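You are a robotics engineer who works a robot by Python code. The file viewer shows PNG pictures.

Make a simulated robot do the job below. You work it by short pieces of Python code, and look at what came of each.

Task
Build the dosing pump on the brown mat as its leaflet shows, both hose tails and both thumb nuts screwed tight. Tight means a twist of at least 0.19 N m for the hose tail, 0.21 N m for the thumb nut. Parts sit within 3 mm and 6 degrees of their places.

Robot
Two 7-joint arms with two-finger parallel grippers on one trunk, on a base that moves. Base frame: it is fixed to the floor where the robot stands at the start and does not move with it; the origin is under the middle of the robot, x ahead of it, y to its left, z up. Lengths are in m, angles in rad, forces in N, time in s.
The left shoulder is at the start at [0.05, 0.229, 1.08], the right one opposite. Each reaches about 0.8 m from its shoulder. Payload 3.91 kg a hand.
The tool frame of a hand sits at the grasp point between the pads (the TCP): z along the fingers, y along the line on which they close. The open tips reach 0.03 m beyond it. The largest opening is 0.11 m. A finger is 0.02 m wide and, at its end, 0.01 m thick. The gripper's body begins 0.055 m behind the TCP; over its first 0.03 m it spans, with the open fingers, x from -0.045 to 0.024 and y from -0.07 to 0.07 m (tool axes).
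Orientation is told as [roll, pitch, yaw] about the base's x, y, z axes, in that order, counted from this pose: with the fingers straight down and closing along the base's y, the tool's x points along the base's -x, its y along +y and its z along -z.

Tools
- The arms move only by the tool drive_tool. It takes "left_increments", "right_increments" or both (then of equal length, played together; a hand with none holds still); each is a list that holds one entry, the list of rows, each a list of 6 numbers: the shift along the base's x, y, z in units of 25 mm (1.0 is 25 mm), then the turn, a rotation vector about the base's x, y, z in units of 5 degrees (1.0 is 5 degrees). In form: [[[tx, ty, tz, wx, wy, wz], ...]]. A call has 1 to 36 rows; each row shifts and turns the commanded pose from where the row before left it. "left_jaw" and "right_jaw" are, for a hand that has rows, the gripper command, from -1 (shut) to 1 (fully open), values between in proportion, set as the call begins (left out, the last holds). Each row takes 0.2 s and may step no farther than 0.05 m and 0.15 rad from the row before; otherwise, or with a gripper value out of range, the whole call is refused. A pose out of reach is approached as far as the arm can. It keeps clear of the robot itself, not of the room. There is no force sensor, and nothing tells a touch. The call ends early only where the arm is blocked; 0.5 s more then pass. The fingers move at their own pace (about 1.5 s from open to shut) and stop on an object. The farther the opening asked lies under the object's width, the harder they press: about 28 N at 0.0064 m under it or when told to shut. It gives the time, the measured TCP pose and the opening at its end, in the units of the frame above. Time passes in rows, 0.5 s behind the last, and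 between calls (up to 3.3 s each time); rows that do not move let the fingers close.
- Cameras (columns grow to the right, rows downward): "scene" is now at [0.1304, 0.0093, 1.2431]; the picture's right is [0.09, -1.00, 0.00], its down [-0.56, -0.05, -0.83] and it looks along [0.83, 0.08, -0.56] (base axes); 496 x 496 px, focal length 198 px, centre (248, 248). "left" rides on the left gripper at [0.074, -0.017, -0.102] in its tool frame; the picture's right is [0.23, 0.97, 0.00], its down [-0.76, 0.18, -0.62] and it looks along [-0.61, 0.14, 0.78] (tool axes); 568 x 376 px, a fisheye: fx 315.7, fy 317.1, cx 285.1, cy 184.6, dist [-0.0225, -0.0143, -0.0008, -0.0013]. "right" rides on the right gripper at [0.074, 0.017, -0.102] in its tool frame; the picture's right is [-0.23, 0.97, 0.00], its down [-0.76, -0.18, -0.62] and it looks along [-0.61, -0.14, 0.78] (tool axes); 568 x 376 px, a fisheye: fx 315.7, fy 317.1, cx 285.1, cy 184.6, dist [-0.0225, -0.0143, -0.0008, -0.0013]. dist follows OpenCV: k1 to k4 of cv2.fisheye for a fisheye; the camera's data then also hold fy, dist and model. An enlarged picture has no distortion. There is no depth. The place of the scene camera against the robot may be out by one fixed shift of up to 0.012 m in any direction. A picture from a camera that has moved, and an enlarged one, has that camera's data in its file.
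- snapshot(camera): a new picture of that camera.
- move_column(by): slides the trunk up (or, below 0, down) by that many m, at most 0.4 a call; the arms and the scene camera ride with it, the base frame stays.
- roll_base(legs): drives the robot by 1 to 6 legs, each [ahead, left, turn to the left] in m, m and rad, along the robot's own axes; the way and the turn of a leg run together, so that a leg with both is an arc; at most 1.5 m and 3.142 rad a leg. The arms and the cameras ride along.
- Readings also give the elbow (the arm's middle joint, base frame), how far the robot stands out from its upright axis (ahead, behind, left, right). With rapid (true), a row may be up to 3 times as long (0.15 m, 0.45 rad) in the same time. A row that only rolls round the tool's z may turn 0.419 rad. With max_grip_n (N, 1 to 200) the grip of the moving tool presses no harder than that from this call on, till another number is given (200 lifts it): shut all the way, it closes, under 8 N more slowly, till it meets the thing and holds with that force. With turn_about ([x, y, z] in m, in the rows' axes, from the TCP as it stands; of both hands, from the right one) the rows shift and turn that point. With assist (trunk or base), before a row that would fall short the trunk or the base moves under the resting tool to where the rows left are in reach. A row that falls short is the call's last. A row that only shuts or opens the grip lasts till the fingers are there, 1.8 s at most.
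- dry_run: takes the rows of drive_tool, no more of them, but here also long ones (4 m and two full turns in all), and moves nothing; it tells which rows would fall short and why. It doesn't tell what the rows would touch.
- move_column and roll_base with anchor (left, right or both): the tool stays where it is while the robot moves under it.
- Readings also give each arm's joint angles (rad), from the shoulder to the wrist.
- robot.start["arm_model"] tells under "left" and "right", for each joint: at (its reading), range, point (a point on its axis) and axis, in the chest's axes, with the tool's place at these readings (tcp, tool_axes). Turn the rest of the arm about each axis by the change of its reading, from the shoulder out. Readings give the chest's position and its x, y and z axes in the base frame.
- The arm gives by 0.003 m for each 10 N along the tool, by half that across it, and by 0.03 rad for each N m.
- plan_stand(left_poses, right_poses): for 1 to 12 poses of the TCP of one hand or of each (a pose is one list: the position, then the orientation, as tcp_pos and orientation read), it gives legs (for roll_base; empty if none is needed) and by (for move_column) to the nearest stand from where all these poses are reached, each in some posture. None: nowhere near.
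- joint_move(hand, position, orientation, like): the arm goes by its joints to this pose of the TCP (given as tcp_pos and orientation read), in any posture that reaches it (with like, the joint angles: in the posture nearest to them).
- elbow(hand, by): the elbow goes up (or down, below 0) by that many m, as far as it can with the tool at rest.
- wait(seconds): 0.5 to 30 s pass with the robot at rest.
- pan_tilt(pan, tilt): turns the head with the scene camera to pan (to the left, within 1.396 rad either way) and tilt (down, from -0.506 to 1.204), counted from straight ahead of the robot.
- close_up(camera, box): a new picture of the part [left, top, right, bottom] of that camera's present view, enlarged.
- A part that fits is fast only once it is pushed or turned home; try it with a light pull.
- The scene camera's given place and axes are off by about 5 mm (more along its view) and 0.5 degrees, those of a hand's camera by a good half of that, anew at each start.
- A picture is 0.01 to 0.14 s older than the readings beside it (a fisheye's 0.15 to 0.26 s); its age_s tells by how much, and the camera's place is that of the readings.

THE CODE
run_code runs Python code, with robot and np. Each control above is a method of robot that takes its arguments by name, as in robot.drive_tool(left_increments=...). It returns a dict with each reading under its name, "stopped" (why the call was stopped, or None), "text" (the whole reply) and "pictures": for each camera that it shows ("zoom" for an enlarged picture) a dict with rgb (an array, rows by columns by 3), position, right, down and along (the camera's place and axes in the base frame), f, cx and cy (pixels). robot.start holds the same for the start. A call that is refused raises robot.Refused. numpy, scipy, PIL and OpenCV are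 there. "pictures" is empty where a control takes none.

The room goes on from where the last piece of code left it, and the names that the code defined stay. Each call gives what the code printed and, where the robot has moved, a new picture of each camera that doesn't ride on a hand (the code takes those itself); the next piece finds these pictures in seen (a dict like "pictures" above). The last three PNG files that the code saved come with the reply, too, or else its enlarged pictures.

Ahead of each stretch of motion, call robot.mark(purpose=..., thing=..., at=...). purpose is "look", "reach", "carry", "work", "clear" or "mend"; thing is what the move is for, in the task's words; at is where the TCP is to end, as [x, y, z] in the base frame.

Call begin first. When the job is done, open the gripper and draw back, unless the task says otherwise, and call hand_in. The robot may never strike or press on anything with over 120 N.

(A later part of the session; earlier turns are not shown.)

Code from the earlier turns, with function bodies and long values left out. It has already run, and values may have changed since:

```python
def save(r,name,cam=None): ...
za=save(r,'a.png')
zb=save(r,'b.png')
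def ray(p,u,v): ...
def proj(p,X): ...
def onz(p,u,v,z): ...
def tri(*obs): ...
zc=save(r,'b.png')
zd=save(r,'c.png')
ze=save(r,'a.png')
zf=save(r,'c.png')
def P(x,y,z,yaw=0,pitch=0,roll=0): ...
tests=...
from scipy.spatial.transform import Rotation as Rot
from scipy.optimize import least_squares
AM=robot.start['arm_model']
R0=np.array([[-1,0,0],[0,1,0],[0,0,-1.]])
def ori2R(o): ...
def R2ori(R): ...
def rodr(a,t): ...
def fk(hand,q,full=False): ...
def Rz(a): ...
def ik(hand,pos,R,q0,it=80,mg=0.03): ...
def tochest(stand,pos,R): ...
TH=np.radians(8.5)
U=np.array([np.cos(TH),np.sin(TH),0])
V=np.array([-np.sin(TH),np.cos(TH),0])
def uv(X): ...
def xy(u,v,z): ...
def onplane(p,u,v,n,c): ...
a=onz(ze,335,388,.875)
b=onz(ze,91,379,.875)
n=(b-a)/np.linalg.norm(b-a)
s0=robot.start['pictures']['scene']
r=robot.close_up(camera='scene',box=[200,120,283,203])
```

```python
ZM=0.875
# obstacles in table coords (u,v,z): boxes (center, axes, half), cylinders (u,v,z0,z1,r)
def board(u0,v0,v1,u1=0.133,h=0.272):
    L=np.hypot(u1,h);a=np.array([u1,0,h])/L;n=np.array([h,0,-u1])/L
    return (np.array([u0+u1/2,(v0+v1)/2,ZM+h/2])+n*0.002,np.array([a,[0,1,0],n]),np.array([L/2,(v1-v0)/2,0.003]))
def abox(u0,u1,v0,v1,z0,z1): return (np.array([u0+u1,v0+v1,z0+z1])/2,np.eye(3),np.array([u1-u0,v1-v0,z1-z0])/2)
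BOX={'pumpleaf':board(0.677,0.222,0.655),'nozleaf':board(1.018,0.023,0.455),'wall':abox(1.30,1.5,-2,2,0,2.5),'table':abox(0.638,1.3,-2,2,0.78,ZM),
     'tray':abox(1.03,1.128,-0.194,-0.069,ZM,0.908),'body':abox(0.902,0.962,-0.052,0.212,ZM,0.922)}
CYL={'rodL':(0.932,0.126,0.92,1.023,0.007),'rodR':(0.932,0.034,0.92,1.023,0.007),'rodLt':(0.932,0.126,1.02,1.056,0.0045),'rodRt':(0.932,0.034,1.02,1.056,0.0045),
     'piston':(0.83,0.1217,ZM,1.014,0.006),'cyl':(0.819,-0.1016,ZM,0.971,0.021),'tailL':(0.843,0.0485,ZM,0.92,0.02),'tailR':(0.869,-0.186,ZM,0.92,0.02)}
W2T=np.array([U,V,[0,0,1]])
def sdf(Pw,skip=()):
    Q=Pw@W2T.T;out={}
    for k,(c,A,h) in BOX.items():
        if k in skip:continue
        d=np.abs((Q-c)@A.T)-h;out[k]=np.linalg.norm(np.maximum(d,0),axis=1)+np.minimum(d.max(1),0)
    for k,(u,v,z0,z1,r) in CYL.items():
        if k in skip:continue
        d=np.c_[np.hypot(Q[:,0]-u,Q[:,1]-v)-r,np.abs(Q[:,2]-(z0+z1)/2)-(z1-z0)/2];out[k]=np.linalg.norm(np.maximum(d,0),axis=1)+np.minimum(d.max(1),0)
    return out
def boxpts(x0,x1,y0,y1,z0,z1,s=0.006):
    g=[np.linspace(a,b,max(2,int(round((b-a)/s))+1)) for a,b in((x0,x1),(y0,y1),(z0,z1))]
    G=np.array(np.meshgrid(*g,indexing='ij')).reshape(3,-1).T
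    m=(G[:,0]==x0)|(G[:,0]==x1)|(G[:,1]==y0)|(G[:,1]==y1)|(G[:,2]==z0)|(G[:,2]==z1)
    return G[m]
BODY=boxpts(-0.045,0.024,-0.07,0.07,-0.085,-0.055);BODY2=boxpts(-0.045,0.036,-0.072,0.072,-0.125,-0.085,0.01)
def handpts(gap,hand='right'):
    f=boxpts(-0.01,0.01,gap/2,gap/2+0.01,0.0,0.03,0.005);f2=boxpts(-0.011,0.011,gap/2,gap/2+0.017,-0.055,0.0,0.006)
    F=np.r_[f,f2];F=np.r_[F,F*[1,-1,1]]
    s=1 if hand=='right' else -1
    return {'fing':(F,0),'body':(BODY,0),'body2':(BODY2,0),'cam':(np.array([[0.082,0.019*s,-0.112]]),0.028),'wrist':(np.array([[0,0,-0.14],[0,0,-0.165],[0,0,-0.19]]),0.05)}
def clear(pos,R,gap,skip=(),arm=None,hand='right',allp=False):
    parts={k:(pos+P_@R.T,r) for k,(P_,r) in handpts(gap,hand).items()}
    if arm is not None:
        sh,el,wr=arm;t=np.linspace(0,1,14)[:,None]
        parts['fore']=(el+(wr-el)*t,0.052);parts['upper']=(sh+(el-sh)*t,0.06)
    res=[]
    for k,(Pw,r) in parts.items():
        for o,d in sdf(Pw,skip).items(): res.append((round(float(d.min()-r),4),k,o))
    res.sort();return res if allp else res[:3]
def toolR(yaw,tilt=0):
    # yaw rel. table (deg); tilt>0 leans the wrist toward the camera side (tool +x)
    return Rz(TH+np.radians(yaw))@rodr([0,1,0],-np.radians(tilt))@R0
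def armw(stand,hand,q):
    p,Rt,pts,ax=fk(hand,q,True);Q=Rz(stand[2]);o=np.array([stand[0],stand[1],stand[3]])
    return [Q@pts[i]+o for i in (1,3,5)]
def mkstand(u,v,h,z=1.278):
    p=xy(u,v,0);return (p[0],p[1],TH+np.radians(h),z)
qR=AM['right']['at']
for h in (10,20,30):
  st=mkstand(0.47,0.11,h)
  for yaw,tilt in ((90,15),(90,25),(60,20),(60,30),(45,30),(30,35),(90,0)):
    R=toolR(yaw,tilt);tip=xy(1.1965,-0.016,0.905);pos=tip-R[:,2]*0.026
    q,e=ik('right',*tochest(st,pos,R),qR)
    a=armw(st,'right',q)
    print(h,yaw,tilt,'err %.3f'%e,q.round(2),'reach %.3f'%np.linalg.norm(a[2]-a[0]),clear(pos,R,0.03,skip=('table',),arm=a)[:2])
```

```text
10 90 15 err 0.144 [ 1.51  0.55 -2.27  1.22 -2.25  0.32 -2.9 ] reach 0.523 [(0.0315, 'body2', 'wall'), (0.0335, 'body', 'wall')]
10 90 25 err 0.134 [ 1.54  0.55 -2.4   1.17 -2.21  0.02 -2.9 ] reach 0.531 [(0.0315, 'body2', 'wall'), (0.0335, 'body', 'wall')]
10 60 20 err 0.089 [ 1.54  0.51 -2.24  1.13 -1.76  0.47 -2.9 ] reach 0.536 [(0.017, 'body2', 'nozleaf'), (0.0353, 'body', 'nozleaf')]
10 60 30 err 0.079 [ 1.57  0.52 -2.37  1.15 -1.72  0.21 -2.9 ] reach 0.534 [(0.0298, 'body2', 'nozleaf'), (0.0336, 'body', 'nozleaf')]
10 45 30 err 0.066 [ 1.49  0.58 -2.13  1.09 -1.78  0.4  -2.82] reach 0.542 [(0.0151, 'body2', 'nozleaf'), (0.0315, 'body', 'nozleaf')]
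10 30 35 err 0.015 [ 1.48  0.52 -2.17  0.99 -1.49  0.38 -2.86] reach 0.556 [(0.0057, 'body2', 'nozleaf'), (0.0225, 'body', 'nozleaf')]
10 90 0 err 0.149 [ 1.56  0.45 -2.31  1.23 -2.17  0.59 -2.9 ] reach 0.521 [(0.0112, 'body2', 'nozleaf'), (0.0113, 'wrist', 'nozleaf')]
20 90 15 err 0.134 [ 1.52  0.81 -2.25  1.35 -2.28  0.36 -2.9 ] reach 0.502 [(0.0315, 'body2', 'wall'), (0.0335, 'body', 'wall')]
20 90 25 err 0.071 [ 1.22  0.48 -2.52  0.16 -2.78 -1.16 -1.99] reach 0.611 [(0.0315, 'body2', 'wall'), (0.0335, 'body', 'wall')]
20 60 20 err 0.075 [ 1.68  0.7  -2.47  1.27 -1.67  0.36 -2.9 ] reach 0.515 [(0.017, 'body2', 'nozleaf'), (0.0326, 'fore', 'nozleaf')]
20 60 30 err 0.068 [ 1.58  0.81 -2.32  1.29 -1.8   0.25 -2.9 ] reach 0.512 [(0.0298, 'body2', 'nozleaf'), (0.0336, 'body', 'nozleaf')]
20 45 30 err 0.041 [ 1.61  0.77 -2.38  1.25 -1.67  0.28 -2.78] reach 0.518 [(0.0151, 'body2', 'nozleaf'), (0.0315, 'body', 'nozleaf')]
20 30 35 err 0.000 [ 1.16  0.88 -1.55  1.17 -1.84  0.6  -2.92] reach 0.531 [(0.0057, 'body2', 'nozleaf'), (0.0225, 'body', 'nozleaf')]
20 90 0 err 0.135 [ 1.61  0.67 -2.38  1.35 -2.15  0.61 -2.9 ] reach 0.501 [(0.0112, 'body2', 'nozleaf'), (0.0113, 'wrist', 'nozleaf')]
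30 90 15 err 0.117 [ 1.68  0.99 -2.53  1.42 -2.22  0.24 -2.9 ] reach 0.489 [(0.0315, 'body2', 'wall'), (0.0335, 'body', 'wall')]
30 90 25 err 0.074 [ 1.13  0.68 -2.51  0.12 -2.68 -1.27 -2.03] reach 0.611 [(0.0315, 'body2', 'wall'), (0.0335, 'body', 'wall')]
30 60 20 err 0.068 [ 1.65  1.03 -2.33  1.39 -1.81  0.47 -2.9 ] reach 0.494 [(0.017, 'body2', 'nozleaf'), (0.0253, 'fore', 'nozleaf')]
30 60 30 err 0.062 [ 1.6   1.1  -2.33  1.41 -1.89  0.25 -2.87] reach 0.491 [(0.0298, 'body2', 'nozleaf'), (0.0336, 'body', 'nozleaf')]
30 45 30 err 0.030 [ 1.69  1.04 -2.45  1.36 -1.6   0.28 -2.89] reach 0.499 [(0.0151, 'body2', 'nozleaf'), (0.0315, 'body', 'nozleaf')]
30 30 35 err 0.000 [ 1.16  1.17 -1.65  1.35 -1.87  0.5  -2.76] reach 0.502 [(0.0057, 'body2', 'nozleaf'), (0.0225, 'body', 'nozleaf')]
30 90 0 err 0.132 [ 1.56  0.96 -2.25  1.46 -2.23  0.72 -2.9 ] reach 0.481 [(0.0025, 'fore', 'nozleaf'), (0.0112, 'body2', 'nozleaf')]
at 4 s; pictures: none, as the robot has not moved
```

```python
def ikpath(hand,st,poses,q0,n=8):
    # follow straight lines between poses; returns list of (q,err)
    q=np.array(q0);p0,R0_=fk(hand,q);out=[]
    for pos,R in poses:
        p1,R1=tochest(st,pos,R);w=Rot.from_matrix(R1@R0_.T).as_rotvec();em=0
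        for t in np.linspace(0,1,n+1)[1:]:
            q,e=ik(hand,p0+(p1-p0)*t,Rot.from_rotvec(w*t).as_matrix()@R0_,q,it=25);em=max(em,e)
        out.append((q.copy(),em));p0,R0_=p1,R1
    return out
for h in (10,20,30):
  st=mkstand(0.47,0.11,h)
  for yaw,tilt in ((-90,-15),(-90,-25),(-110,-20),(-120,-25),(-135,-30),(-90,0)):
    R=toolR(yaw,tilt);tip=xy(1.1965,-0.016,0.905);pos=tip-R[:,2]*0.026
    pos2=xy(0.932,0.1875,0.95)-R[:,2]*0.026
    o=ikpath('right',st,[(pos+[0,0,0.1],R),(pos,R)],qR)
    q,e=o[-1]
    a=armw(st,'right',q)
    print(h,yaw,tilt,'err %.3f'%e,q.round(2),'reach %.3f'%np.linalg.norm(a[2]-a[0]),clear(pos,R,0.03,skip=('table',),arm=a)[:2])
print()
for tilt in (0,-15,-25):
  for yaw in (90,45,0,-45,-90,-135,-180,-225):
    R=toolR(yaw,tilt);pos2=xy(0.932,0.1875,0.95)-R[:,2]*0.026
    print(tilt,yaw,clear(pos2,R,0.025,skip=('table','body'))[:2])
```

```text
10 -90 -15 err 0.037 [ 1.3   0.25 -1.52  0.27 -1.38  1.15 -1.44] reach 0.610 [(0.0315, 'body2', 'wall'), (0.0335, 'body', 'wall')]
10 -90 -25 err 0.038 [ 1.27  0.28 -1.46  0.24 -1.23  1.15 -1.57] reach 0.610 [(0.0315, 'body2', 'wall'), (0.0335, 'body', 'wall')]
10 -110 -20 err 0.019 [ 1.28  0.26 -1.51  0.25 -1.3   1.08 -1.16] reach 0.610 [(0.0309, 'body2', 'nozleaf'), (0.0373, 'body2', 'wall')]
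10 -120 -25 err 0.006 [ 1.26  0.25 -1.48  0.21 -1.25  1.02 -1.07] reach 0.611 [(0.0284, 'body2', 'nozleaf'), (0.0379, 'body', 'nozleaf')]
10 -135 -30 err 0.000 [ 1.24  0.46 -1.54  0.64 -1.38  0.8  -0.57] reach 0.591 [(0.0187, 'body2', 'nozleaf'), (0.0315, 'body', 'nozleaf')]
10 -90 0 err 0.039 [ 1.33  0.16 -1.61  0.26 -1.57  1.19 -1.29] reach 0.610 [(-0.0056, 'fore', 'nozleaf'), (0.0113, 'wrist', 'nozleaf')]
20 -90 -15 err 0.009 [ 1.28  0.42 -1.52  0.22 -1.3   1.24 -1.5 ] reach 0.611 [(0.0315, 'body2', 'wall'), (0.0335, 'body', 'wall')]
20 -90 -25 err 0.012 [ 1.25  0.45 -1.45  0.17 -1.14  1.24 -1.64] reach 0.611 [(0.0315, 'body2', 'wall'), (0.0335, 'body', 'wall')]
20 -110 -20 err 0.000 [ 1.26  0.58 -1.53  0.51 -1.27  1.09 -1.07] reach 0.600 [(0.0309, 'body2', 'nozleaf'), (0.0373, 'body2', 'wall')]
20 -120 -25 err 0.000 [ 1.23  0.71 -1.54  0.74 -1.27  0.93 -0.82] reach 0.583 [(0.0284, 'body2', 'nozleaf'), (0.0379, 'body', 'nozleaf')]
20 -135 -30 err 0.000 [ 1.22  0.82 -1.6   0.98 -1.42  0.71 -0.38] reach 0.557 [(0.0187, 'body2', 'nozleaf'), (0.0315, 'body', 'nozleaf')]
20 -90 0 err 0.011 [ 1.31  0.31 -1.61  0.17 -1.5   1.27 -1.36] reach 0.611 [(-0.0068, 'fore', 'nozleaf'), (0.0113, 'wrist', 'nozleaf')]
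30 -90 -15 err 0.000 [ 1.24  0.83 -1.56  0.63 -1.24  1.18 -1.34] reach 0.592 [(0.0315, 'body2', 'wall'), (0.0335, 'body', 'wall')]
30 -90 -25 err 0.000 [ 1.19  0.85 -1.51  0.56 -1.05  1.18 -1.52] reach 0.597 [(0.0315, 'body2', 'wall'), (0.0335, 'body', 'wall')]
30 -110 -20 err 0.000 [ 1.23  0.96 -1.6   0.87 -1.22  0.98 -0.94] reach 0.570 [(0.0309, 'body2', 'nozleaf'), (0.0373, 'body2', 'wall')]
30 -120 -25 err 0.000 [ 1.21  1.05 -1.62  1.01 -1.22  0.82 -0.74] reach 0.553 [(0.0284, 'body2', 'nozleaf'), (0.0379, 'body', 'nozleaf')]
30 -135 -30 err 0.000 [ 1.22  1.12 -1.68  1.19 -1.39  0.61 -0.3 ] reach 0.527 [(0.0187, 'body2', 'nozleaf'), (0.0315, 'body', 'nozleaf')]
30 -90 0 err 0.000 [ 1.3   0.74 -1.64  0.64 -1.49  1.26 -1.15] reach 0.592 [(0.0011, 'fore', 'nozleaf'), (0.0113, 'wrist', 'nozleaf')]

0 90 [(0.0117, 'cam', 'rodLt'), (0.0216, 'body2', 'rodLt')]
0 45 [(0.006, 'body2', 'rodLt'), (0.0149, 'body', 'rodL')]
0 0 [(-0.0019, 'body', 'rodLt'), (0.005, 'body2', 'rodLt')]
0 -45 [(-0.0019, 'body', 'rodLt'), (0.005, 'body2', 'rodLt')]
0 -90 [(0.0123, 'body', 'rodLt'), (0.0126, 'body', 'rodL')]
0 -135 [(-0.0019, 'body', 'rodLt'), (0.005, 'body2', 'rodLt')]
0 -180 [(-0.0019, 'body', 'rodLt'), (0.005, 'body2', 'rodLt')]
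0 -225 [(0.006, 'body2', 'rodLt'), (0.0149, 'body', 'rodL')]
-15 90 [(0.0251, 'cam', 'rodLt'), (0.0453, 'fing', 'rodL')]
-15 45 [(0.0319, 'fing', 'rodL'), (0.0347, 'body2', 'rodLt')]
-15 0 [(-0.002, 'body', 'rodLt'), (0.0079, 'body2', 'rodLt')]
-15 -45 [(-0.0021, 'body', 'rodLt'), (-0.0021, 'body2', 'rodLt')]
-15 -90 [(-0.0036, 'body2', 'rodLt'), (-0.003, 'body', 'rodL')]
-15 -135 [(-0.0021, 'body', 'rodLt'), (-0.0021, 'body2', 'rodLt')]
-15 -180 [(-0.002, 'body', 'rodLt'), (0.0079, 'body2', 'rodLt')]
-15 -225 [(0.0245, 'cam', 'rodLt'), (0.0292, 'wrist', 'pumpleaf')]
-25 90 [(0.042, 'cam', 'rodLt'), (0.0453, 'fing', 'rodL')]
-25 45 [(0.0319, 'fing', 'rodL'), (0.041, 'body', 'nozleaf')]
-25 0 [(0.0082, 'body', 'rodLt'), (0.012, 'body', 'rodL')]
-25 -45 [(-0.004, 'body', 'rodL'), (-0.0016, 'body2', 'rodLt')]
-25 -90 [(-0.0054, 'wrist', 'rodLt'), (-0.0033, 'body', 'rodL')]
-25 -135 [(-0.004, 'body', 'rodL'), (-0.0016, 'body2', 'rodLt')]
-25 -180 [(-0.0067, 'wrist', 'pumpleaf'), (0.0082, 'body', 'rodLt')]
-25 -225 [(0.003, 'wrist', 'pumpleaf'), (0.0295, 'body2', 'pumpleaf')]
at 4 s; pictures: none, as the robot has not moved
```

```python
def legto(cur,tgt):
    x,y,h=cur;X,Y,H=tgt[:3];dh=H-h
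    d=Rz(h+dh/2).T@np.array([X-x,Y-y,0]);s=1 if abs(dh)<1e-6 else (dh/2)/np.sin(dh/2)
    return [float(d[0]*s),float(d[1]*s),float(dh)]
st=mkstand(0.36,0.04,15);leg=legto([0,0,0],st);print(st,leg)
robot.mark(purpose='reach',thing='green valve',at=[1.186,0.161,0.93])
r=robot.pan_tilt(pan=-0.2,tilt=0.65)
r=robot.roll_base(legs=[leg]);print(r['text']);last=r
l1=save(robot.snapshot(camera='left'),'l1.png');r1=save(robot.snapshot(camera='right'),'r1.png')
```

```text
(np.float64(0.3501333343651056), np.float64(0.0927720225411365), np.float64(0.41015237421866746), 1.278) [0.36423641884521524, 0.019663804713570043, 0.41015237421866746]
t: 8.2
left_tcp_pos: [0.7203, 0.5255, 1.2599]
left_orientation: [0.001, 0.0, 0.41]
left_finger_gap: 0.1102
left_joint angles: [1.892, 0.721, -1.518, 1.386, -1.375, 1.873, -2.44]
left_elbow: [0.4396, 0.5894, 1.3546]
right_tcp_pos: [0.7015, 0.0971, 1.3616]
right_orientation: [0.001, 0.0, 0.409]
right_finger_gap: 0.1099
right_joint angles: [2.082, 0.639, -1.236, 1.855, -0.937, 2.012, -1.702]
right_elbow: [0.7577, -0.1647, 1.4106]
trunk travel left (down, up): [-0.499, 0.004]
robot x, y, heading: [0.3501, 0.0898, 0.41]
stands out: [0.562, 0.295, 0.482, 0.465]
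chest position: [0.3491, 0.0927, 1.2786]
chest axes: [[0.9169, 0.3991, -0.0005], [-0.3991, 0.9169, -0.0002], [0.0004, 0.0004, 1.0]]
head pan, tilt: [-0.201, 0.649]
at 8 s; pictures: scene, l1.png, r1.png
```

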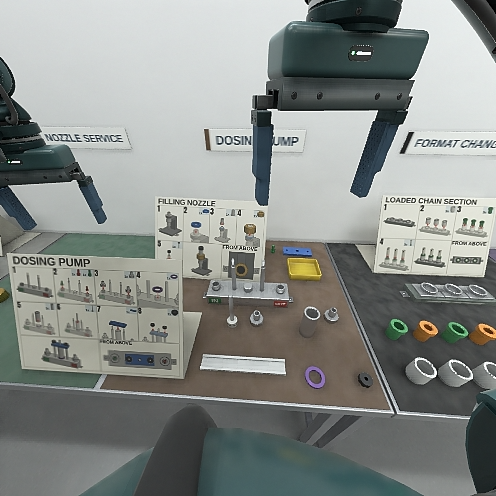

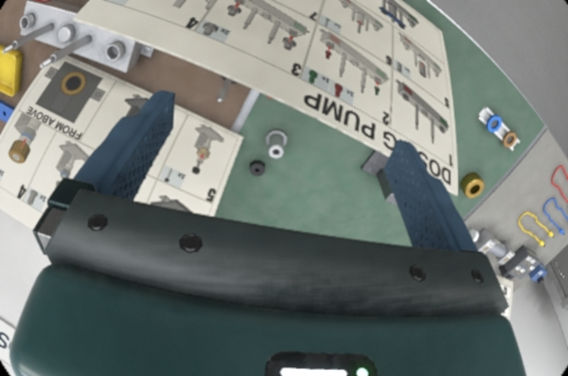

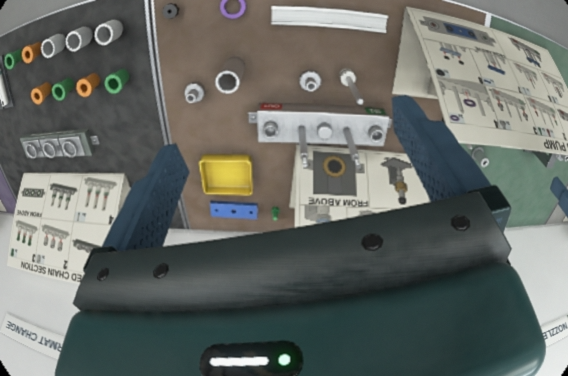

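```python
s2=seen['scene']
zl3=save(robot.close_up(camera='left',box=[190,65,310,185]),'a.png')
zr1=save(robot.close_up(camera='right',box=[185,130,300,245]),'b.png')
zr2=save(robot.close_up(camera='right',box=[240,45,400,205]),'c.png')
```

```text
at 8 s; pictures: a.png, b.png, c.png
```

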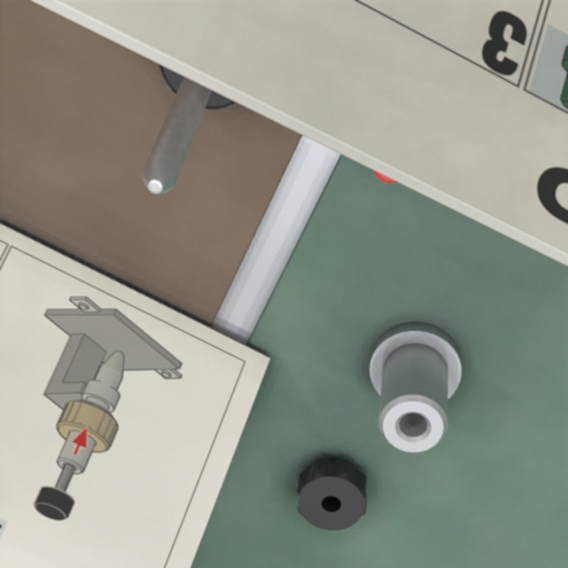

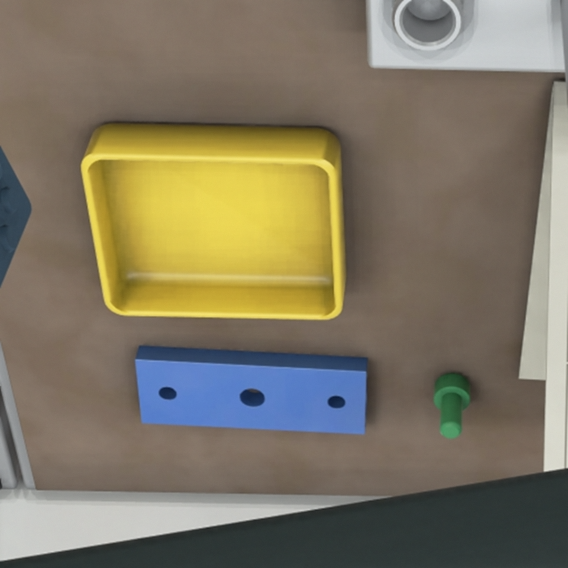

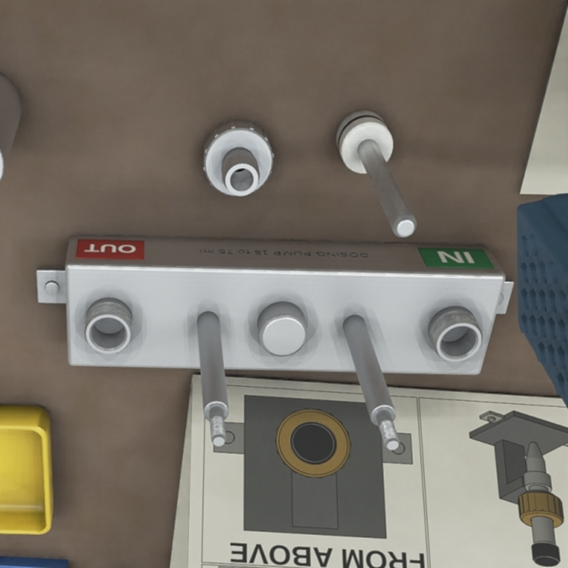

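```python
print(zl3['position'],uv(zl3['position']))
for n,u,v,z in [('red top',385,177,.915),('red low',385,177,.88),('nut',331,503,.896),('flange',416,368,.88),('needle base',200,75,.885),('needle tip',155,186,.96),('nozleaf corner',269,357,.875),('mat edge',300,137,.875),('mat edge',340,157,.875)]:
    print(n,uv(onz(zl3,u,v,z)))
print('nut dia',np.linalg.norm(onz(zl3,298,500,.896)-onz(zl3,367,500,.896)))
print('nut1 dia',np.linalg.norm(onz(zd,389,445,.896)-onz(zd,438,445,.896)))
print('leaf top',uv(onplane(zl3,40,0,U,0.81)),uv(onplane(zl3,568,266,U,0.81)))
for n,u,v,z in [('green',450,428,.915),('plate',252,397,.89)]:
    print(n,uv(onz(zr1,u,v,z)))
for n,u,v,z in [('OUT',108,333,.943),('IN',458,341,.943),('spig',283,335,.936)]:
    print(n,uv(onz(zr2,u,v,z)))
zs=save(robot.close_up(camera='scene',box=[5,245,190,380]),'a.png')
zs2=save(robot.close_up(camera='scene',box=[50,250,140,340]),'b.png')
zr3=save(robot.close_up(camera='right',box=[440,110,540,210]),'c.png')
```

```text
[0.6598 0.4831 1.3629] [0.724  0.3803 1.3629]
red top [0.9    0.4487 0.915 ]
red low [0.9137 0.4541 0.88  ]
nut [1.0459 0.4952 0.896 ]
flange [0.9798 0.5009 0.88  ]
needle base [0.909  0.3804 0.885 ]
needle tip [0.9183 0.3808 0.96  ]
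nozleaf corner [1.006  0.4473 0.875 ]
mat edge [0.9167 0.4208 0.875 ]
mat edge [0.9166 0.4369 0.875 ]
nut dia 0.02888617886280947
nut1 dia 0.030975813623626128
leaf top [0.81   0.3543 1.143 ] [0.81   0.4494 1.1425]
green [ 1.1768 -0.0153  0.915 ]
plate [ 1.1817 -0.1207  0.89  ]
OUT [ 0.9234 -0.0269  0.943 ]
IN [0.9223 0.1808 0.943 ]
spig [0.9254 0.0777 0.936 ]
at 8 s; pictures: a.png, b.png, c.png
```

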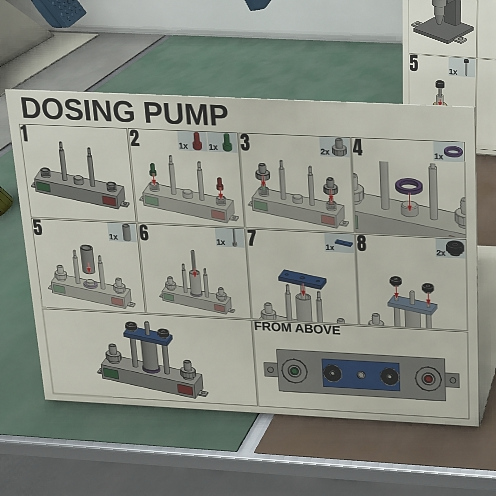

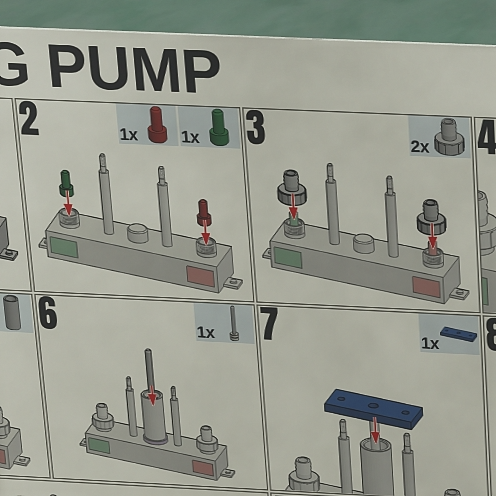

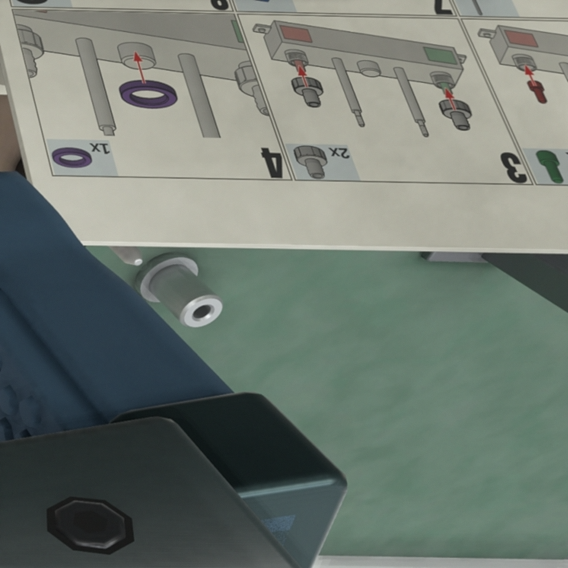

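```python
s2a=save(robot.close_up(camera='scene',box=[200,238,300,338]),'a.png')
s2b=save(robot.close_up(camera='scene',box=[260,238,350,328]),'b.png')
s2c=save(robot.close_up(camera='scene',box=[285,300,385,400]),'c.png')
```

```text
at 8 s; pictures: a.png, b.png, c.png
```

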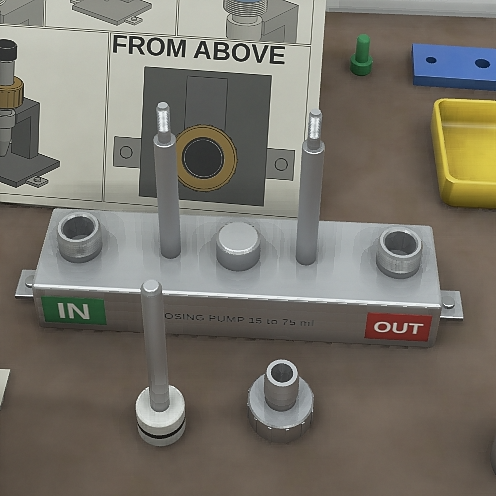

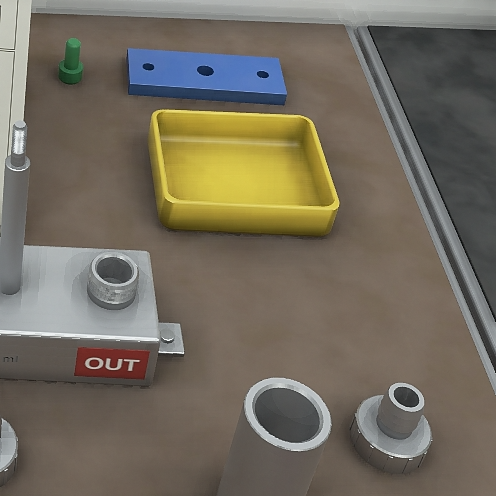

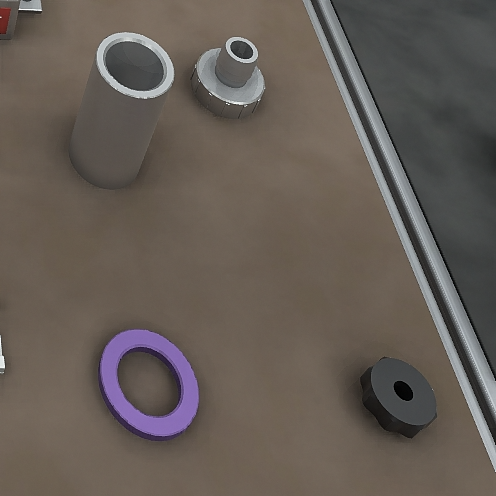

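```python
zr4=save(robot.close_up(camera='right',box=[150,0,270,120]),'a.png')
zl4=save(robot.close_up(camera='left',box=[0,0,150,100]),'b.png')
s2d=save(robot.close_up(camera='scene',box=[240,0,440,210]),'c.png')
```

```text
at 8 s; pictures: a.png, b.png, c.png
```

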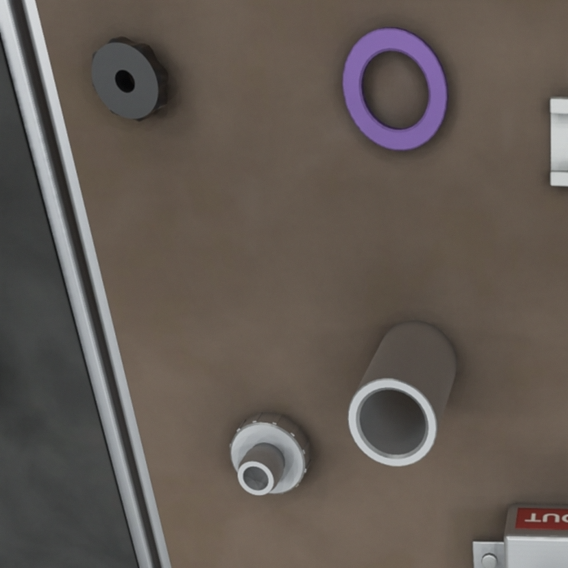

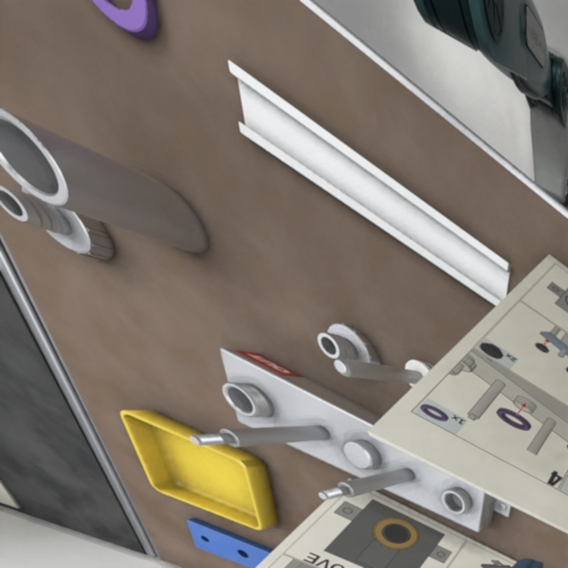

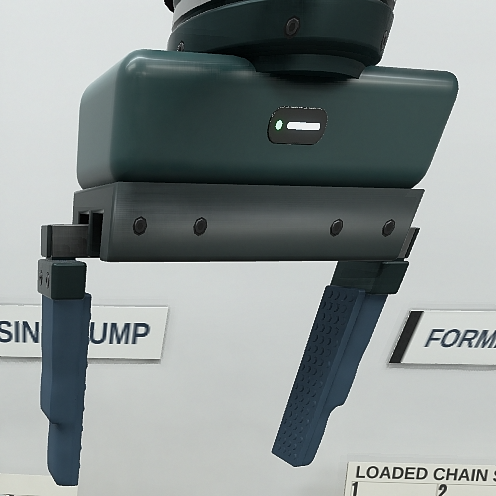

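```python
VIEW={}  # name -> (pic, cam, view id, heading)
def reg(name,pic,cam,vid,head=0.0): VIEW[name]=(pic,cam,vid,head)
for n,c,v_,h in [('za','scene','s0',0),('zb','scene','s0',0),('zc','scene','s1',0),('zd','scene','s1',0),('s2a','scene','s2',.41),('s2b','scene','s2',.41),('s2c','scene','s2',.41),('s2d','scene','s2',.41),
   ('zl','left','l0',0),('zl2','left','l0',0),('zl3','left','l1',0),('zl4','left','l1',0),('zr1','right','r1',0),('zr2','right','r1',0),('zr4','right','r1',0),('zr3','right','r1',0)]:
    reg(n,globals()[n],c,v_,h)
OBS={
'nut1':[('zb',424,380),('zd',414,445),('s2c',403,391),('zl',122,304),('zr4',124,80)],
'ring':[('zb',212,402),('zd',222,450),('s2c',149,383),('zr4',394,89)],
'tailR':[('zb',306,216),('zd',339,246),('s2b',406,397),('s2c',241,49),('zr4',256,478),('zl4',10,204)],
'cyl':[('zb',193,175),('zd',233,217),('s2b',287,414),('s2c',135,65),('zr4',392,422)],
'green':[('zb',47,79),('zd',102,25),('s2a',364,37),('s2b',73,42),('zr1',449,429)],
'plL':[('zb',116,103),('zd',171,55),('s2b',148,67),('zr1',336,402)],
'plM':[('zb',166,103),('zd',223,57),('s2b',205,70),('zr1',252,397),('zl4',243,554)],
'plR':[('zb',216,104),('zd',275,60),('s2b',263,74),('zr1',168,393),('zl4',205,538)],
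'OUT':[('zb',68,154),('zd',116,159),('zc',384,189),('za',426,154),('s2a',400,242),('s2b',114,268),('zr2',108,333),('zl4',237,398)],
'IN':[('za',116,160),('zc',90,180),('s2a',79,226),('zr2',458,341),('zl4',453,502)],
'spig':[('za',272,164),('zc',237,190),('s2a',238,237),('zr2',283,335),('zl4',358,455)],
'piston':[('za',177,109),('zc',155,165),('s2a',151,286),('zr2',405,227),('zl4',337,367)],
'tailL':[('za',314,240),('zc',273,287),('s2a',282,373),('zr2',241,179),('zl4',328,345)],
'rodL':[('zc',162,23),('s2a',163,104),('zr2',393,445),('zl4',322,496)],
'rodR':[('zc',302,25),('s2a',316,112),('s2b',20,123),('zr2',219,441),('zl4',194,440)],
'flange':[('zl3',414,424),('zr3',201,311)],
'needle':[('zl3',155,186),('zr3',138,261)],
}
def corr(p,cam,head,cal,dv=None):
    A=np.array([p['right'],p['down'],p['along']],float).T
    u_,_,vt=np.linalg.svd(A);A=u_@vt
    c=cal[cam];pos=np.array(p['position'])+A@c[:3];A2=A@Rot.from_rotvec(c[3:6]).as_matrix()
    if cam=='scene': pos=pos+Rz(head)@c[6:9]
    if dv is not None: pos=pos+dv[:3];A2=Rot.from_rotvec(dv[3:]).as_matrix()@A2
    q={k:v for k,v in p.items()};q.update(position=pos,right=A2[:,0],down=A2[:,1],along=A2[:,2]);return q
def BA(extra=None,verbose=True):
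    global CAL,LM,DV
    names=list(OBS);vids=sorted({VIEW[o[0]][2] for n in names for o in OBS[n]})
    X0=[LM[n] if 'LM' in globals() and n in LM else tri(*[(VIEW[o[0]][0],o[1],o[2]) for o in OBS[n]])[0] for n in names]
    def unpack(x):
        cal={'scene':x[:9],'left':x[9:15],'right':x[15:21]};dv={v:x[21+6*i:27+6*i] for i,v in enumerate(vids)}
        k=21+6*len(vids);return cal,dv,{n:x[k+3*i:k+3*i+3] for i,n in enumerate(names)}
    def res(x,rep=False):
        cal,dv,lm=unpack(x);r=[cal['scene']/np.array([.003,.003,.005,.006,.006,.006,.007,.007,.007])]
        for h in('left','right'): r.append(cal[h]/np.array([.002,.002,.003,.0035,.0035,.0035]))
        for v in vids: r.append(dv[v]/np.array([.0008]*3+[.0015]*3))
        pc={n:corr(p,c,h,cal,dv[v]) for n,(p,c,v,h) in VIEW.items() if v in dv}
        for n in names:
            for o in OBS[n]:
                e=(proj(pc[o[0]],lm[n])-o[1:3])/(o[3] if len(o)>3 else 1.0);r.append(e)
                if rep and np.abs(e).max()>2.2: print('  big',n,o,e)
        if extra: r.append(extra(cal,dv,lm,pc))
        return np.concatenate(r)
    x0=np.r_[np.zeros(21+6*len(vids)),np.concatenate(X0)]
    s=least_squares(res,x0,loss='soft_l1',f_scale=2,x_scale=0.001)
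    CAL,DV,LM=unpack(s.x);res(s.x,True)
    C=np.linalg.inv(s.jac.T@s.jac);sd=unpack(np.sqrt(np.diag(C)))
    if verbose:
        print('rms',np.sqrt(np.mean(s.fun**2)))
        for k in CAL: print(k,CAL[k],'+-',sd[0][k])
        for n in names: print(n,uv(LM[n]),'+-',sd[2][n])
BA()
```

```text
rms 0.4248220386739921
scene [-0.001   0.0035  0.0016 -0.005   0.0004 -0.0039  0.0016 -0.001  -0.0081] +- [0.0026 0.0028 0.003  0.0023 0.0025 0.0024 0.0029 0.0031 0.0036]
left [ 0.0006  0.0008  0.0015 -0.0027 -0.0012 -0.001 ] +- [0.0016 0.0016 0.0025 0.0026 0.0027 0.0024]
right [-0.0007 -0.0005 -0.003   0.0009  0.0017  0.0019] +- [0.0018 0.0016 0.0024 0.0025 0.0027 0.0023]
nut1 [ 0.6914 -0.2211  0.8818] +- [0.0024 0.0026 0.0028]
ring [ 0.6919 -0.1015  0.8703] +- [0.0024 0.0024 0.0029]
tailR [ 0.8672 -0.1856  0.9052] +- [0.0027 0.0025 0.0029]
cyl [ 0.816  -0.101   0.9563] +- [0.0025 0.0023 0.0027]
green [ 1.1927 -0.015   0.8986] +- [0.0041 0.0025 0.0034]
plL [ 1.1983 -0.0778  0.8729] +- [0.0043 0.0026 0.0035]
plM [ 1.1959 -0.1235  0.8733] +- [0.0041 0.0027 0.0034]
plR [ 1.194  -0.1694  0.873 ] +- [0.0041 0.0028 0.0034]
OUT [ 0.93   -0.0267  0.9276] +- [0.0027 0.0023 0.0029]
IN [0.9303 0.1883 0.9265] +- [0.0026 0.0021 0.003 ]
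spig [0.9317 0.081  0.9217] +- [0.0027 0.0021 0.003 ]
piston [0.8282 0.1219 0.9966] +- [0.0022 0.002  0.0027]
tailL [0.8407 0.0485 0.9047] +- [0.0024 0.0021 0.0029]
rodL [0.9324 0.1268 1.0356] +- [0.0025 0.002  0.0027]
rodR [0.9319 0.0348 1.0364] +- [0.0025 0.0021 0.0026]
flange [0.9899 0.5055 0.9087] +- [0.0034 0.0031 0.0052]
needle [0.9083 0.3818 0.9849] +- [0.0026 0.002  0.0038]
at 8 s; pictures: none, as the robot has not moved
```

```python
ZM=0.861
BOX={'pumpleaf':board(0.673,0.222,0.655),'nozleaf':board(1.016,0.023,0.455),'wall':abox(1.30,1.5,-2,2,0,2.5),'table':abox(0.636,1.3,-2,2,0.77,ZM),
     'tray':abox(1.028,1.128,-0.194,-0.069,ZM,0.894),'body':abox(0.900,0.962,-0.052,0.213,ZM,0.908),
     'pumpleafbase':abox(0.673,0.866,0.222,0.655,ZM,ZM+0.004),'nozleafbase':abox(1.016,1.2,0.022,0.455,ZM,ZM+0.004)}
CYL={'rodL':(0.932,0.1268,0.9,1.009,0.007),'rodR':(0.932,0.0348,0.9,1.009,0.007),'rodLt':(0.932,0.1268,1.0,1.038,0.0045),'rodRt':(0.932,0.0348,1.0,1.038,0.0045),
     'piston':(0.828,0.1219,ZM,0.999,0.006),'cyl':(0.816,-0.101,ZM,0.957,0.021),'tailL':(0.8407,0.0485,ZM,0.906,0.02),'tailR':(0.867,-0.186,ZM,0.906,0.02),
     'needle':(0.908,0.382,ZM,0.987,0.007),'needlebase':(0.908,0.382,ZM,0.885,0.02),'flange':(0.99,0.5055,ZM,0.91,0.021)}
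def getpose(r,hand): return np.array(r[hand+'_tcp_pos']),ori2R(r[hand+'_orientation'])
def getstand(r):
    c=r['chest position'];a=r['chest axes'][0];return (c[0],c[1],np.arctan2(a[1],a[0]),c[2])
def mkpath(p0,R0_,wps,v=0.04,w=0.13,blend=0.04,ramp=2.0,vend=None):
    P_=[np.array(p0)]+[np.array(a[0]) for a in wps];Rs=[R0_]+[a[1] for a in wps]
    # dense polyline in (pos, relative rotation steps)
    segs=[]
    for i in range(len(wps)):
        rv=Rot.from_matrix(Rs[i+1]@Rs[i].T).as_rotvec();d=P_[i+1]-P_[i]
        vi=wps[i][2] if len(wps[i])>2 else v
        segs.append((d,rv,max(np.linalg.norm(d)/vi,np.linalg.norm(rv)/w,1e-3)))
    T=np.r_[0,np.cumsum([s[2] for s in segs])]
    def at(t):
        t=min(max(t,0),T[-1]);i=min(np.searchsorted(T,t,side='right')-1,len(segs)-1);f=(t-T[i])/segs[i][2]
        return P_[i]+segs[i][0]*f,Rot.from_rotvec(segs[i][1]*f).as_matrix()@Rs[i]
    # moving average over 'ramp' rows: eases the ends and rounds the corners
    n=int(np.ceil(T[-1]+ramp-1e-6));n=max(n,1);k=(T[-1]+ramp)/n;out=[]
    for j in range(1,n+1):
        ts=j*k-np.linspace(0,ramp,9);ps=[at(t) for t in ts]
        out.append((np.mean([a[0] for a in ps],0),Rot.from_matrix([a[1] for a in ps]).mean().as_matrix()))
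    return out
def rows_of(p0,R0_,path):
    rows=[];p,R=p0,R0_
    for p1,R1 in path:
        rows.append([*((p1-p)/0.025),*(Rot.from_matrix(R1@R.T).as_rotvec()/np.radians(5))]);p,R=p1,R1
    return [[float(x) for x in r] for r in rows]
def checkpath(hand,st,q0,path,gap,skip=(),verbose=False):
    q=np.array(q0);worst={};em=0
    for i,(p,R) in enumerate(path):
        q,e=ik(hand,*tochest(st,p,R),q,it=30);em=max(em,e)
        c=clear(p,R,gap,skip,armw(st,hand,q),hand,allp=True)
        for d,k,o in c[:6]:
            if d<worst.get((k,o),(9,))[0]: worst[(k,o)]=(d,i)
        if verbose: print(i,uv(p),q.round(2),round(e,4),c[0])
    print('rows',len(path),'ik err %.4f'%em,'q',q.round(2),sorted([(d,i,k) for k,(d,i) in worst.items()])[:5])
    return q
for hh in (25,30):
  stA=mkstand(0.465,0.06,hh)
  for yaw,tilt in ((-100,-12),(-105,-15),(-110,-15)):
    R=toolR(yaw,tilt);pos=xy(1.1927,-0.015,0.885)-R[:,2]*0.03
    p0,Rr=fk('right',last['right_joint angles']);p0=Rz(stA[2])@p0+[stA[0],stA[1],stA[3]];Rr=Rz(stA[2])@Rr
    path=mkpath(p0,Rr,[(pos+xy(-0.03,-0.03,0.12),R),(pos,R)])
    print(hh,yaw,tilt);q=checkpath('right',stA,last['right_joint angles'],path,0.04,skip=('table',))
    for y2 in (-240,-255,-270):
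        R2=toolR(y2,tilt);pos2=xy(0.9303,0.1883,0.932)-R2[:,2]*0.03
        path=mkpath(pos,R,[(pos+xy(-0.03,-0.03,0.12),R),(xy(0.96,-0.03,1.13),toolR(-180,tilt)),(pos2+[0,0,0.15],R2),(pos2,R2)])
        print('    ',y2,end=' ');checkpath('right',stA,q,path,0.02,skip=('table','body'))
for ang in (30,45):
    h=np.radians(ang);c=np.array([0.45,0.15,0]);a=c+Rz(h)@[0.6,0.3,1.2];b=c+Rz(h)@[0.6,-0.3,1.2]
    print(ang,robot.plan_stand(left_poses=[P(*a,h)],right_poses=[P(*b,h)])['text'])
```

```text
25 -100 -12
rows 22 ik err 0.0002 q [ 1.27  0.47 -1.63  0.34 -1.27  1.16 -1.17] [(0.0147, 17, ('cam', 'nozleaf')), (0.024, 19, ('body2', 'nozleaf')), (0.0254, 13, ('fing', 'nozleaf')), (0.0313, 21, ('fing', 'nozleafbase')), (0.0344, 21, ('body2', 'wall'))]
     -240 rows 28 ik err 0.0001 q [ 1.48  0.27 -1.86  1.45 -1.72  1.44  2.71] [(0.0175, 3, ('cam', 'nozleaf')), (0.0223, 27, ('cam', 'rodLt')), (0.0228, 24, ('body2', 'pumpleaf')), (0.024, 1, ('body2', 'nozleaf')), (0.0309, 23, ('body', 'pumpleaf'))]
     -255 rows 30 ik err 0.0001 q [ 1.47  0.26 -1.86  1.4  -1.66  1.45  2.92] [(0.0175, 3, ('cam', 'nozleaf')), (0.0223, 29, ('cam', 'rodLt')), (0.024, 1, ('body2', 'nozleaf')), (0.0317, 26, ('body2', 'pumpleaf')), (0.0345, 1, ('body', 'nozleaf'))]
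     -270 rows 32 ik err 0.0002 q [ 1.86 -0.03 -2.53  1.35 -0.93  0.99  2.97] [(0.0175, 3, ('cam', 'nozleaf')), (0.024, 1, ('body2', 'nozleaf')), (0.0254, 31, ('cam', 'rodLt')), (0.0345, 1, ('body', 'nozleaf')), (0.037, 0, ('body2', 'wall'))]
25 -105 -15
rows 23 ik err 0.0002 q [ 1.26  0.56 -1.63  0.49 -1.25  1.09 -1.04] [(0.0221, 18, ('cam', 'nozleaf')), (0.0242, 20, ('body2', 'nozleaf')), (0.0267, 14, ('fing', 'nozleaf')), (0.0301, 22, ('fing', 'nozleafbase')), (0.0338, 20, ('body', 'nozleaf'))]
     -240 rows 28 ik err 0.0001 q [ 1.47  0.24 -1.86  1.43 -1.74  1.49  2.72] [(0.0178, 24, ('body2', 'pumpleaf')), (0.024, 1, ('body2', 'nozleaf')), (0.0241, 3, ('cam', 'nozleaf')), (0.0255, 27, ('cam', 'rodLt')), (0.0258, 23, ('body', 'pumpleaf'))]
     -255 rows 30 ik err 0.0001 q [ 1.46  0.22 -1.85  1.36 -1.68  1.51  2.92] [(0.024, 1, ('body2', 'nozleaf')), (0.0242, 3, ('cam', 'nozleaf')), (0.0261, 29, ('cam', 'rodLt')), (0.0299, 26, ('body2', 'pumpleaf')), (0.0339, 1, ('body', 'nozleaf'))]
     -270 rows 32 ik err 0.0001 q [ 1.84 -0.06 -2.52  1.3  -0.92  1.06  2.97] [(0.0241, 1, ('body2', 'nozleaf')), (0.0242, 3, ('cam', 'nozleaf')), (0.0295, 31, ('cam', 'rodLt')), (0.0339, 1, ('body', 'nozleaf')), (0.039, 0, ('body2', 'wall'))]
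25 -110 -15
rows 24 ik err 0.0001 q [ 1.27  0.6  -1.65  0.56 -1.28  1.06 -0.91] [(0.0191, 21, ('body2', 'nozleaf')), (0.0259, 19, ('cam', 'nozleaf')), (0.0287, 23, ('fing', 'nozleafbase')), (0.0292, 21, ('body', 'nozleaf')), (0.0305, 15, ('fing', 'nozleaf'))]
     -240 rows 27 ik err 0.0001 q [ 1.47  0.24 -1.86  1.43 -1.74  1.48  2.72] [(0.0183, 23, ('body2', 'pumpleaf')), (0.0191, 1, ('body2', 'nozleaf')), (0.0255, 26, ('cam', 'rodLt')), (0.0261, 22, ('body', 'pumpleaf')), (0.028, 3, ('cam', 'nozleaf'))]
     -255 rows 29 ik err 0.0001 q [ 1.46  0.22 -1.85  1.36 -1.68  1.51  2.92] [(0.0191, 1, ('body2', 'nozleaf')), (0.0261, 28, ('cam', 'rodLt')), (0.028, 3, ('cam', 'nozleaf')), (0.0292, 1, ('body', 'nozleaf')), (0.0301, 25, ('body2', 'pumpleaf'))]
     -270 rows 31 ik err 0.0001 q [ 1.83 -0.06 -2.52  1.3  -0.93  1.06  2.97] [(0.0191, 1, ('body2', 'nozleaf')), (0.028, 3, ('cam', 'nozleaf')), (0.0292, 1, ('body', 'nozleaf')), (0.0295, 30, ('cam', 'rodLt')), (0.0404, 0, ('fing', 'nozleafbase'))]
30 -100 -12
rows 23 ik err 0.0001 q [ 1.27  0.72 -1.68  0.64 -1.27  1.1  -1.04] [(0.0148, 18, ('cam', 'nozleaf')), (0.0186, 14, ('fing', 'nozleaf')), (0.0239, 20, ('body2', 'nozleaf')), (0.0312, 15, ('body', 'nozleaf')), (0.0313, 22, ('fing', 'nozleafbase'))]
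     -240 rows 28 ik err 0.0001 q [ 1.46  0.4  -1.84  1.55 -1.75  1.45  2.77] [(0.0175, 3, ('cam', 'nozleaf')), (0.0223, 27, ('cam', 'rodLt')), (0.0228, 24, ('body2', 'pumpleaf')), (0.024, 1, ('body2', 'nozleaf')), (0.0309, 23, ('body', 'pumpleaf'))]
     -255 rows 30 ik err 0.0002 q [ 1.72  0.27 -2.22  1.5  -1.4   1.19  2.97] [(0.0175, 3, ('cam', 'nozleaf')), (0.0223, 29, ('cam', 'rodLt')), (0.024, 1, ('body2', 'nozleaf')), (0.0317, 26, ('body2', 'pumpleaf')), (0.0345, 1, ('body', 'nozleaf'))]
     -270 rows 32 ik err 0.0194 q [ 1.82  0.14 -2.46  1.37 -0.98  1.06  2.92] [(0.0175, 3, ('cam', 'nozleaf')), (0.024, 1, ('body2', 'nozleaf')), (0.0254, 31, ('cam', 'rodLt')), (0.0345, 1, ('body', 'nozleaf')), (0.037, 0, ('body2', 'wall'))]
30 -105 -15
rows 24 ik err 0.0001 q [ 1.27  0.77 -1.68  0.72 -1.24  1.03 -0.95] [(0.0219, 19, ('cam', 'nozleaf')), (0.0221, 15, ('fing', 'nozleaf')), (0.0241, 21, ('body2', 'nozleaf')), (0.0301, 23, ('fing', 'nozleafbase')), (0.0339, 21, ('body', 'nozleaf'))]
     -240 rows 28 ik err 0.0001 q [ 1.45  0.37 -1.83  1.53 -1.77  1.51  2.78] [(0.0178, 24, ('body2', 'pumpleaf')), (0.024, 1, ('body2', 'nozleaf')), (0.0241, 3, ('cam', 'nozleaf')), (0.0255, 27, ('cam', 'rodLt')), (0.0258, 23, ('body', 'pumpleaf'))]
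     -255 rows 30 ik err 0.0001 q [ 1.71  0.23 -2.23  1.47 -1.38  1.23  2.97] [(0.024, 1, ('body2', 'nozleaf')), (0.0242, 3, ('cam', 'nozleaf')), (0.0261, 29, ('cam', 'rodLt')), (0.0299, 26, ('body2', 'pumpleaf')), (0.0339, 1, ('body', 'nozleaf'))]
     -270 rows 32 ik err 0.0122 q [ 1.84  0.07 -2.52  1.35 -0.94  1.07  2.95] [(0.0241, 1, ('body2', 'nozleaf')), (0.0242, 3, ('cam', 'nozleaf')), (0.0295, 31, ('cam', 'rodLt')), (0.0339, 1, ('body', 'nozleaf')), (0.039, 0, ('body2', 'wall'))]
30 -110 -15
rows 25 ik err 0.0001 q [ 1.27  0.79 -1.69  0.76 -1.27  1.   -0.83] [(0.0191, 22, ('body2', 'nozleaf')), (0.0232, 15, ('fing', 'nozleaf')), (0.0258, 20, ('cam', 'nozleaf')), (0.0287, 24, ('fing', 'nozleafbase')), (0.0293, 22, ('body', 'nozleaf'))]
     -240 rows 27 ik err 0.0001 q [ 1.45  0.37 -1.84  1.53 -1.77  1.5   2.78] [(0.0183, 23, ('body2', 'pumpleaf')), (0.0191, 1, ('body2', 'nozleaf')), (0.0255, 26, ('cam', 'rodLt')), (0.0261, 22, ('body', 'pumpleaf')), (0.028, 3, ('cam', 'nozleaf'))]
     -255 rows 29 ik err 0.0001 q [ 1.72  0.22 -2.24  1.47 -1.37  1.23  2.97] [(0.0191, 1, ('body2', 'nozleaf')), (0.0261, 28, ('cam', 'rodLt')), (0.028, 3, ('cam', 'nozleaf')), (0.0292, 1, ('body', 'nozleaf')), (0.0301, 25, ('body2', 'pumpleaf'))]
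     -270 rows 31 ik err 0.0126 q [ 1.85  0.06 -2.53  1.35 -0.92  1.06  2.94] [(0.0191, 1, ('body2', 'nozleaf')), (0.028, 3, ('cam', 'nozleaf')), (0.0292, 1, ('body', 'nozleaf')), (0.0295, 30, ('cam', 'rodLt')), (0.0404, 0, ('fing', 'nozleafbase'))]
30 legs: [[0.15, 0.15, 0.0]]
by: 0.0
45 legs: [[0.15, 0.3, 0.0], [0.0, 0.0, 0.524]]
by: 0.0
at 8 s; pictures: scene
```

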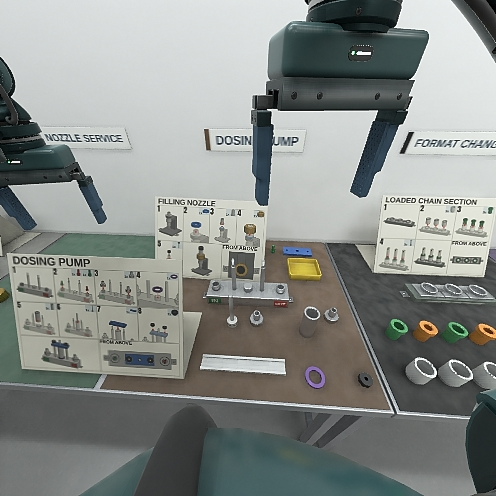

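```python
stA=mkstand(0.46,0.06,28);cur=getstand(last);leg=legto(cur[:3],stA);print(stA,leg)
robot.mark(purpose='reach',thing='green valve',at=[1.18,0.155,0.914])
r=robot.roll_base(legs=[leg]);print(r['text']);last=r
print(uv(np.array(r['chest position'])))
l2=save(robot.snapshot(camera='left'),'l1.png');r2=save(robot.snapshot(camera='right'),'r1.png')
```

```text
(np.float64(0.4460787324787051), np.float64(0.1273332809213359), np.float64(0.6370451769779303), 1.278) [0.10151599247296227, -0.018555239482871935, 0.22650714574153824]
t: 9.7
left_tcp_pos: [0.7089, 0.6332, 1.2608]
left_orientation: [0.0, 0.0, 0.637]
left_finger_gap: 0.1102
left_joint angles: [1.892, 0.721, -1.518, 1.386, -1.375, 1.873, -2.44]
left_elbow: [0.4238, 0.6324, 1.3546]
right_tcp_pos: [0.7868, 0.211, 1.3621]
right_orientation: [0.002, 0.0, 0.635]
right_finger_gap: 0.1099
right_joint angles: [2.082, 0.639, -1.236, 1.855, -0.937, 2.012, -1.702]
right_elbow: [0.9037, -0.0312, 1.4126]
trunk travel left (down, up): [-0.499, 0.004]
robot x, y, heading: [0.4494, 0.1269, 0.632]
stands out: [0.563, 0.295, 0.482, 0.465]
chest position: [0.4449, 0.1271, 1.2794]
chest axes: [[0.8036, 0.5951, -0.0008], [-0.5951, 0.8036, -0.0002], [0.0005, 0.0006, 1.0]]
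head pan, tilt: [-0.201, 0.649]
[0.4588 0.0599 1.2794]
at 10 s; pictures: scene, l1.png, r1.png
```

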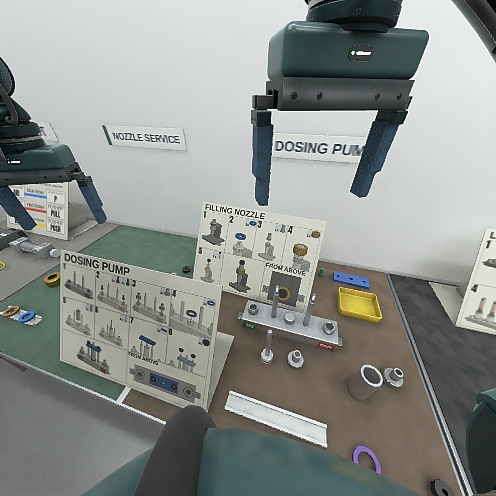

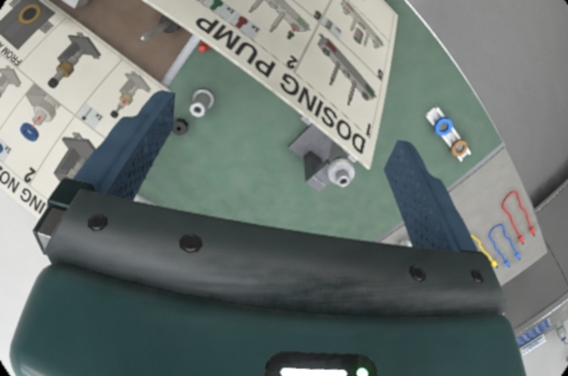

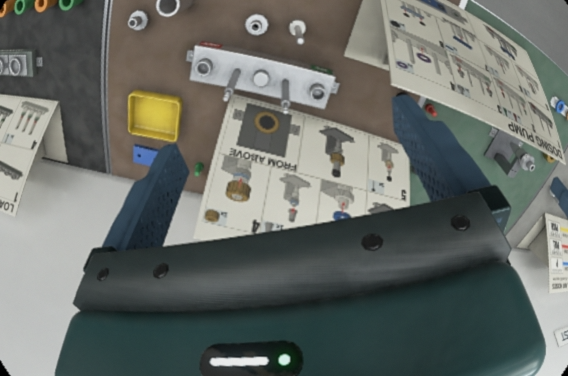

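```python
s3=seen['scene']
l2a=save(robot.close_up(camera='left',box=[125,20,245,140]),'a.png')
r2a=save(robot.close_up(camera='right',box=[185,10,345,170]),'b.png')
r2b=save(robot.close_up(camera='right',box=[115,100,215,200]),'c.png')
```

```text
at 10 s; pictures: a.png, b.png, c.png
```

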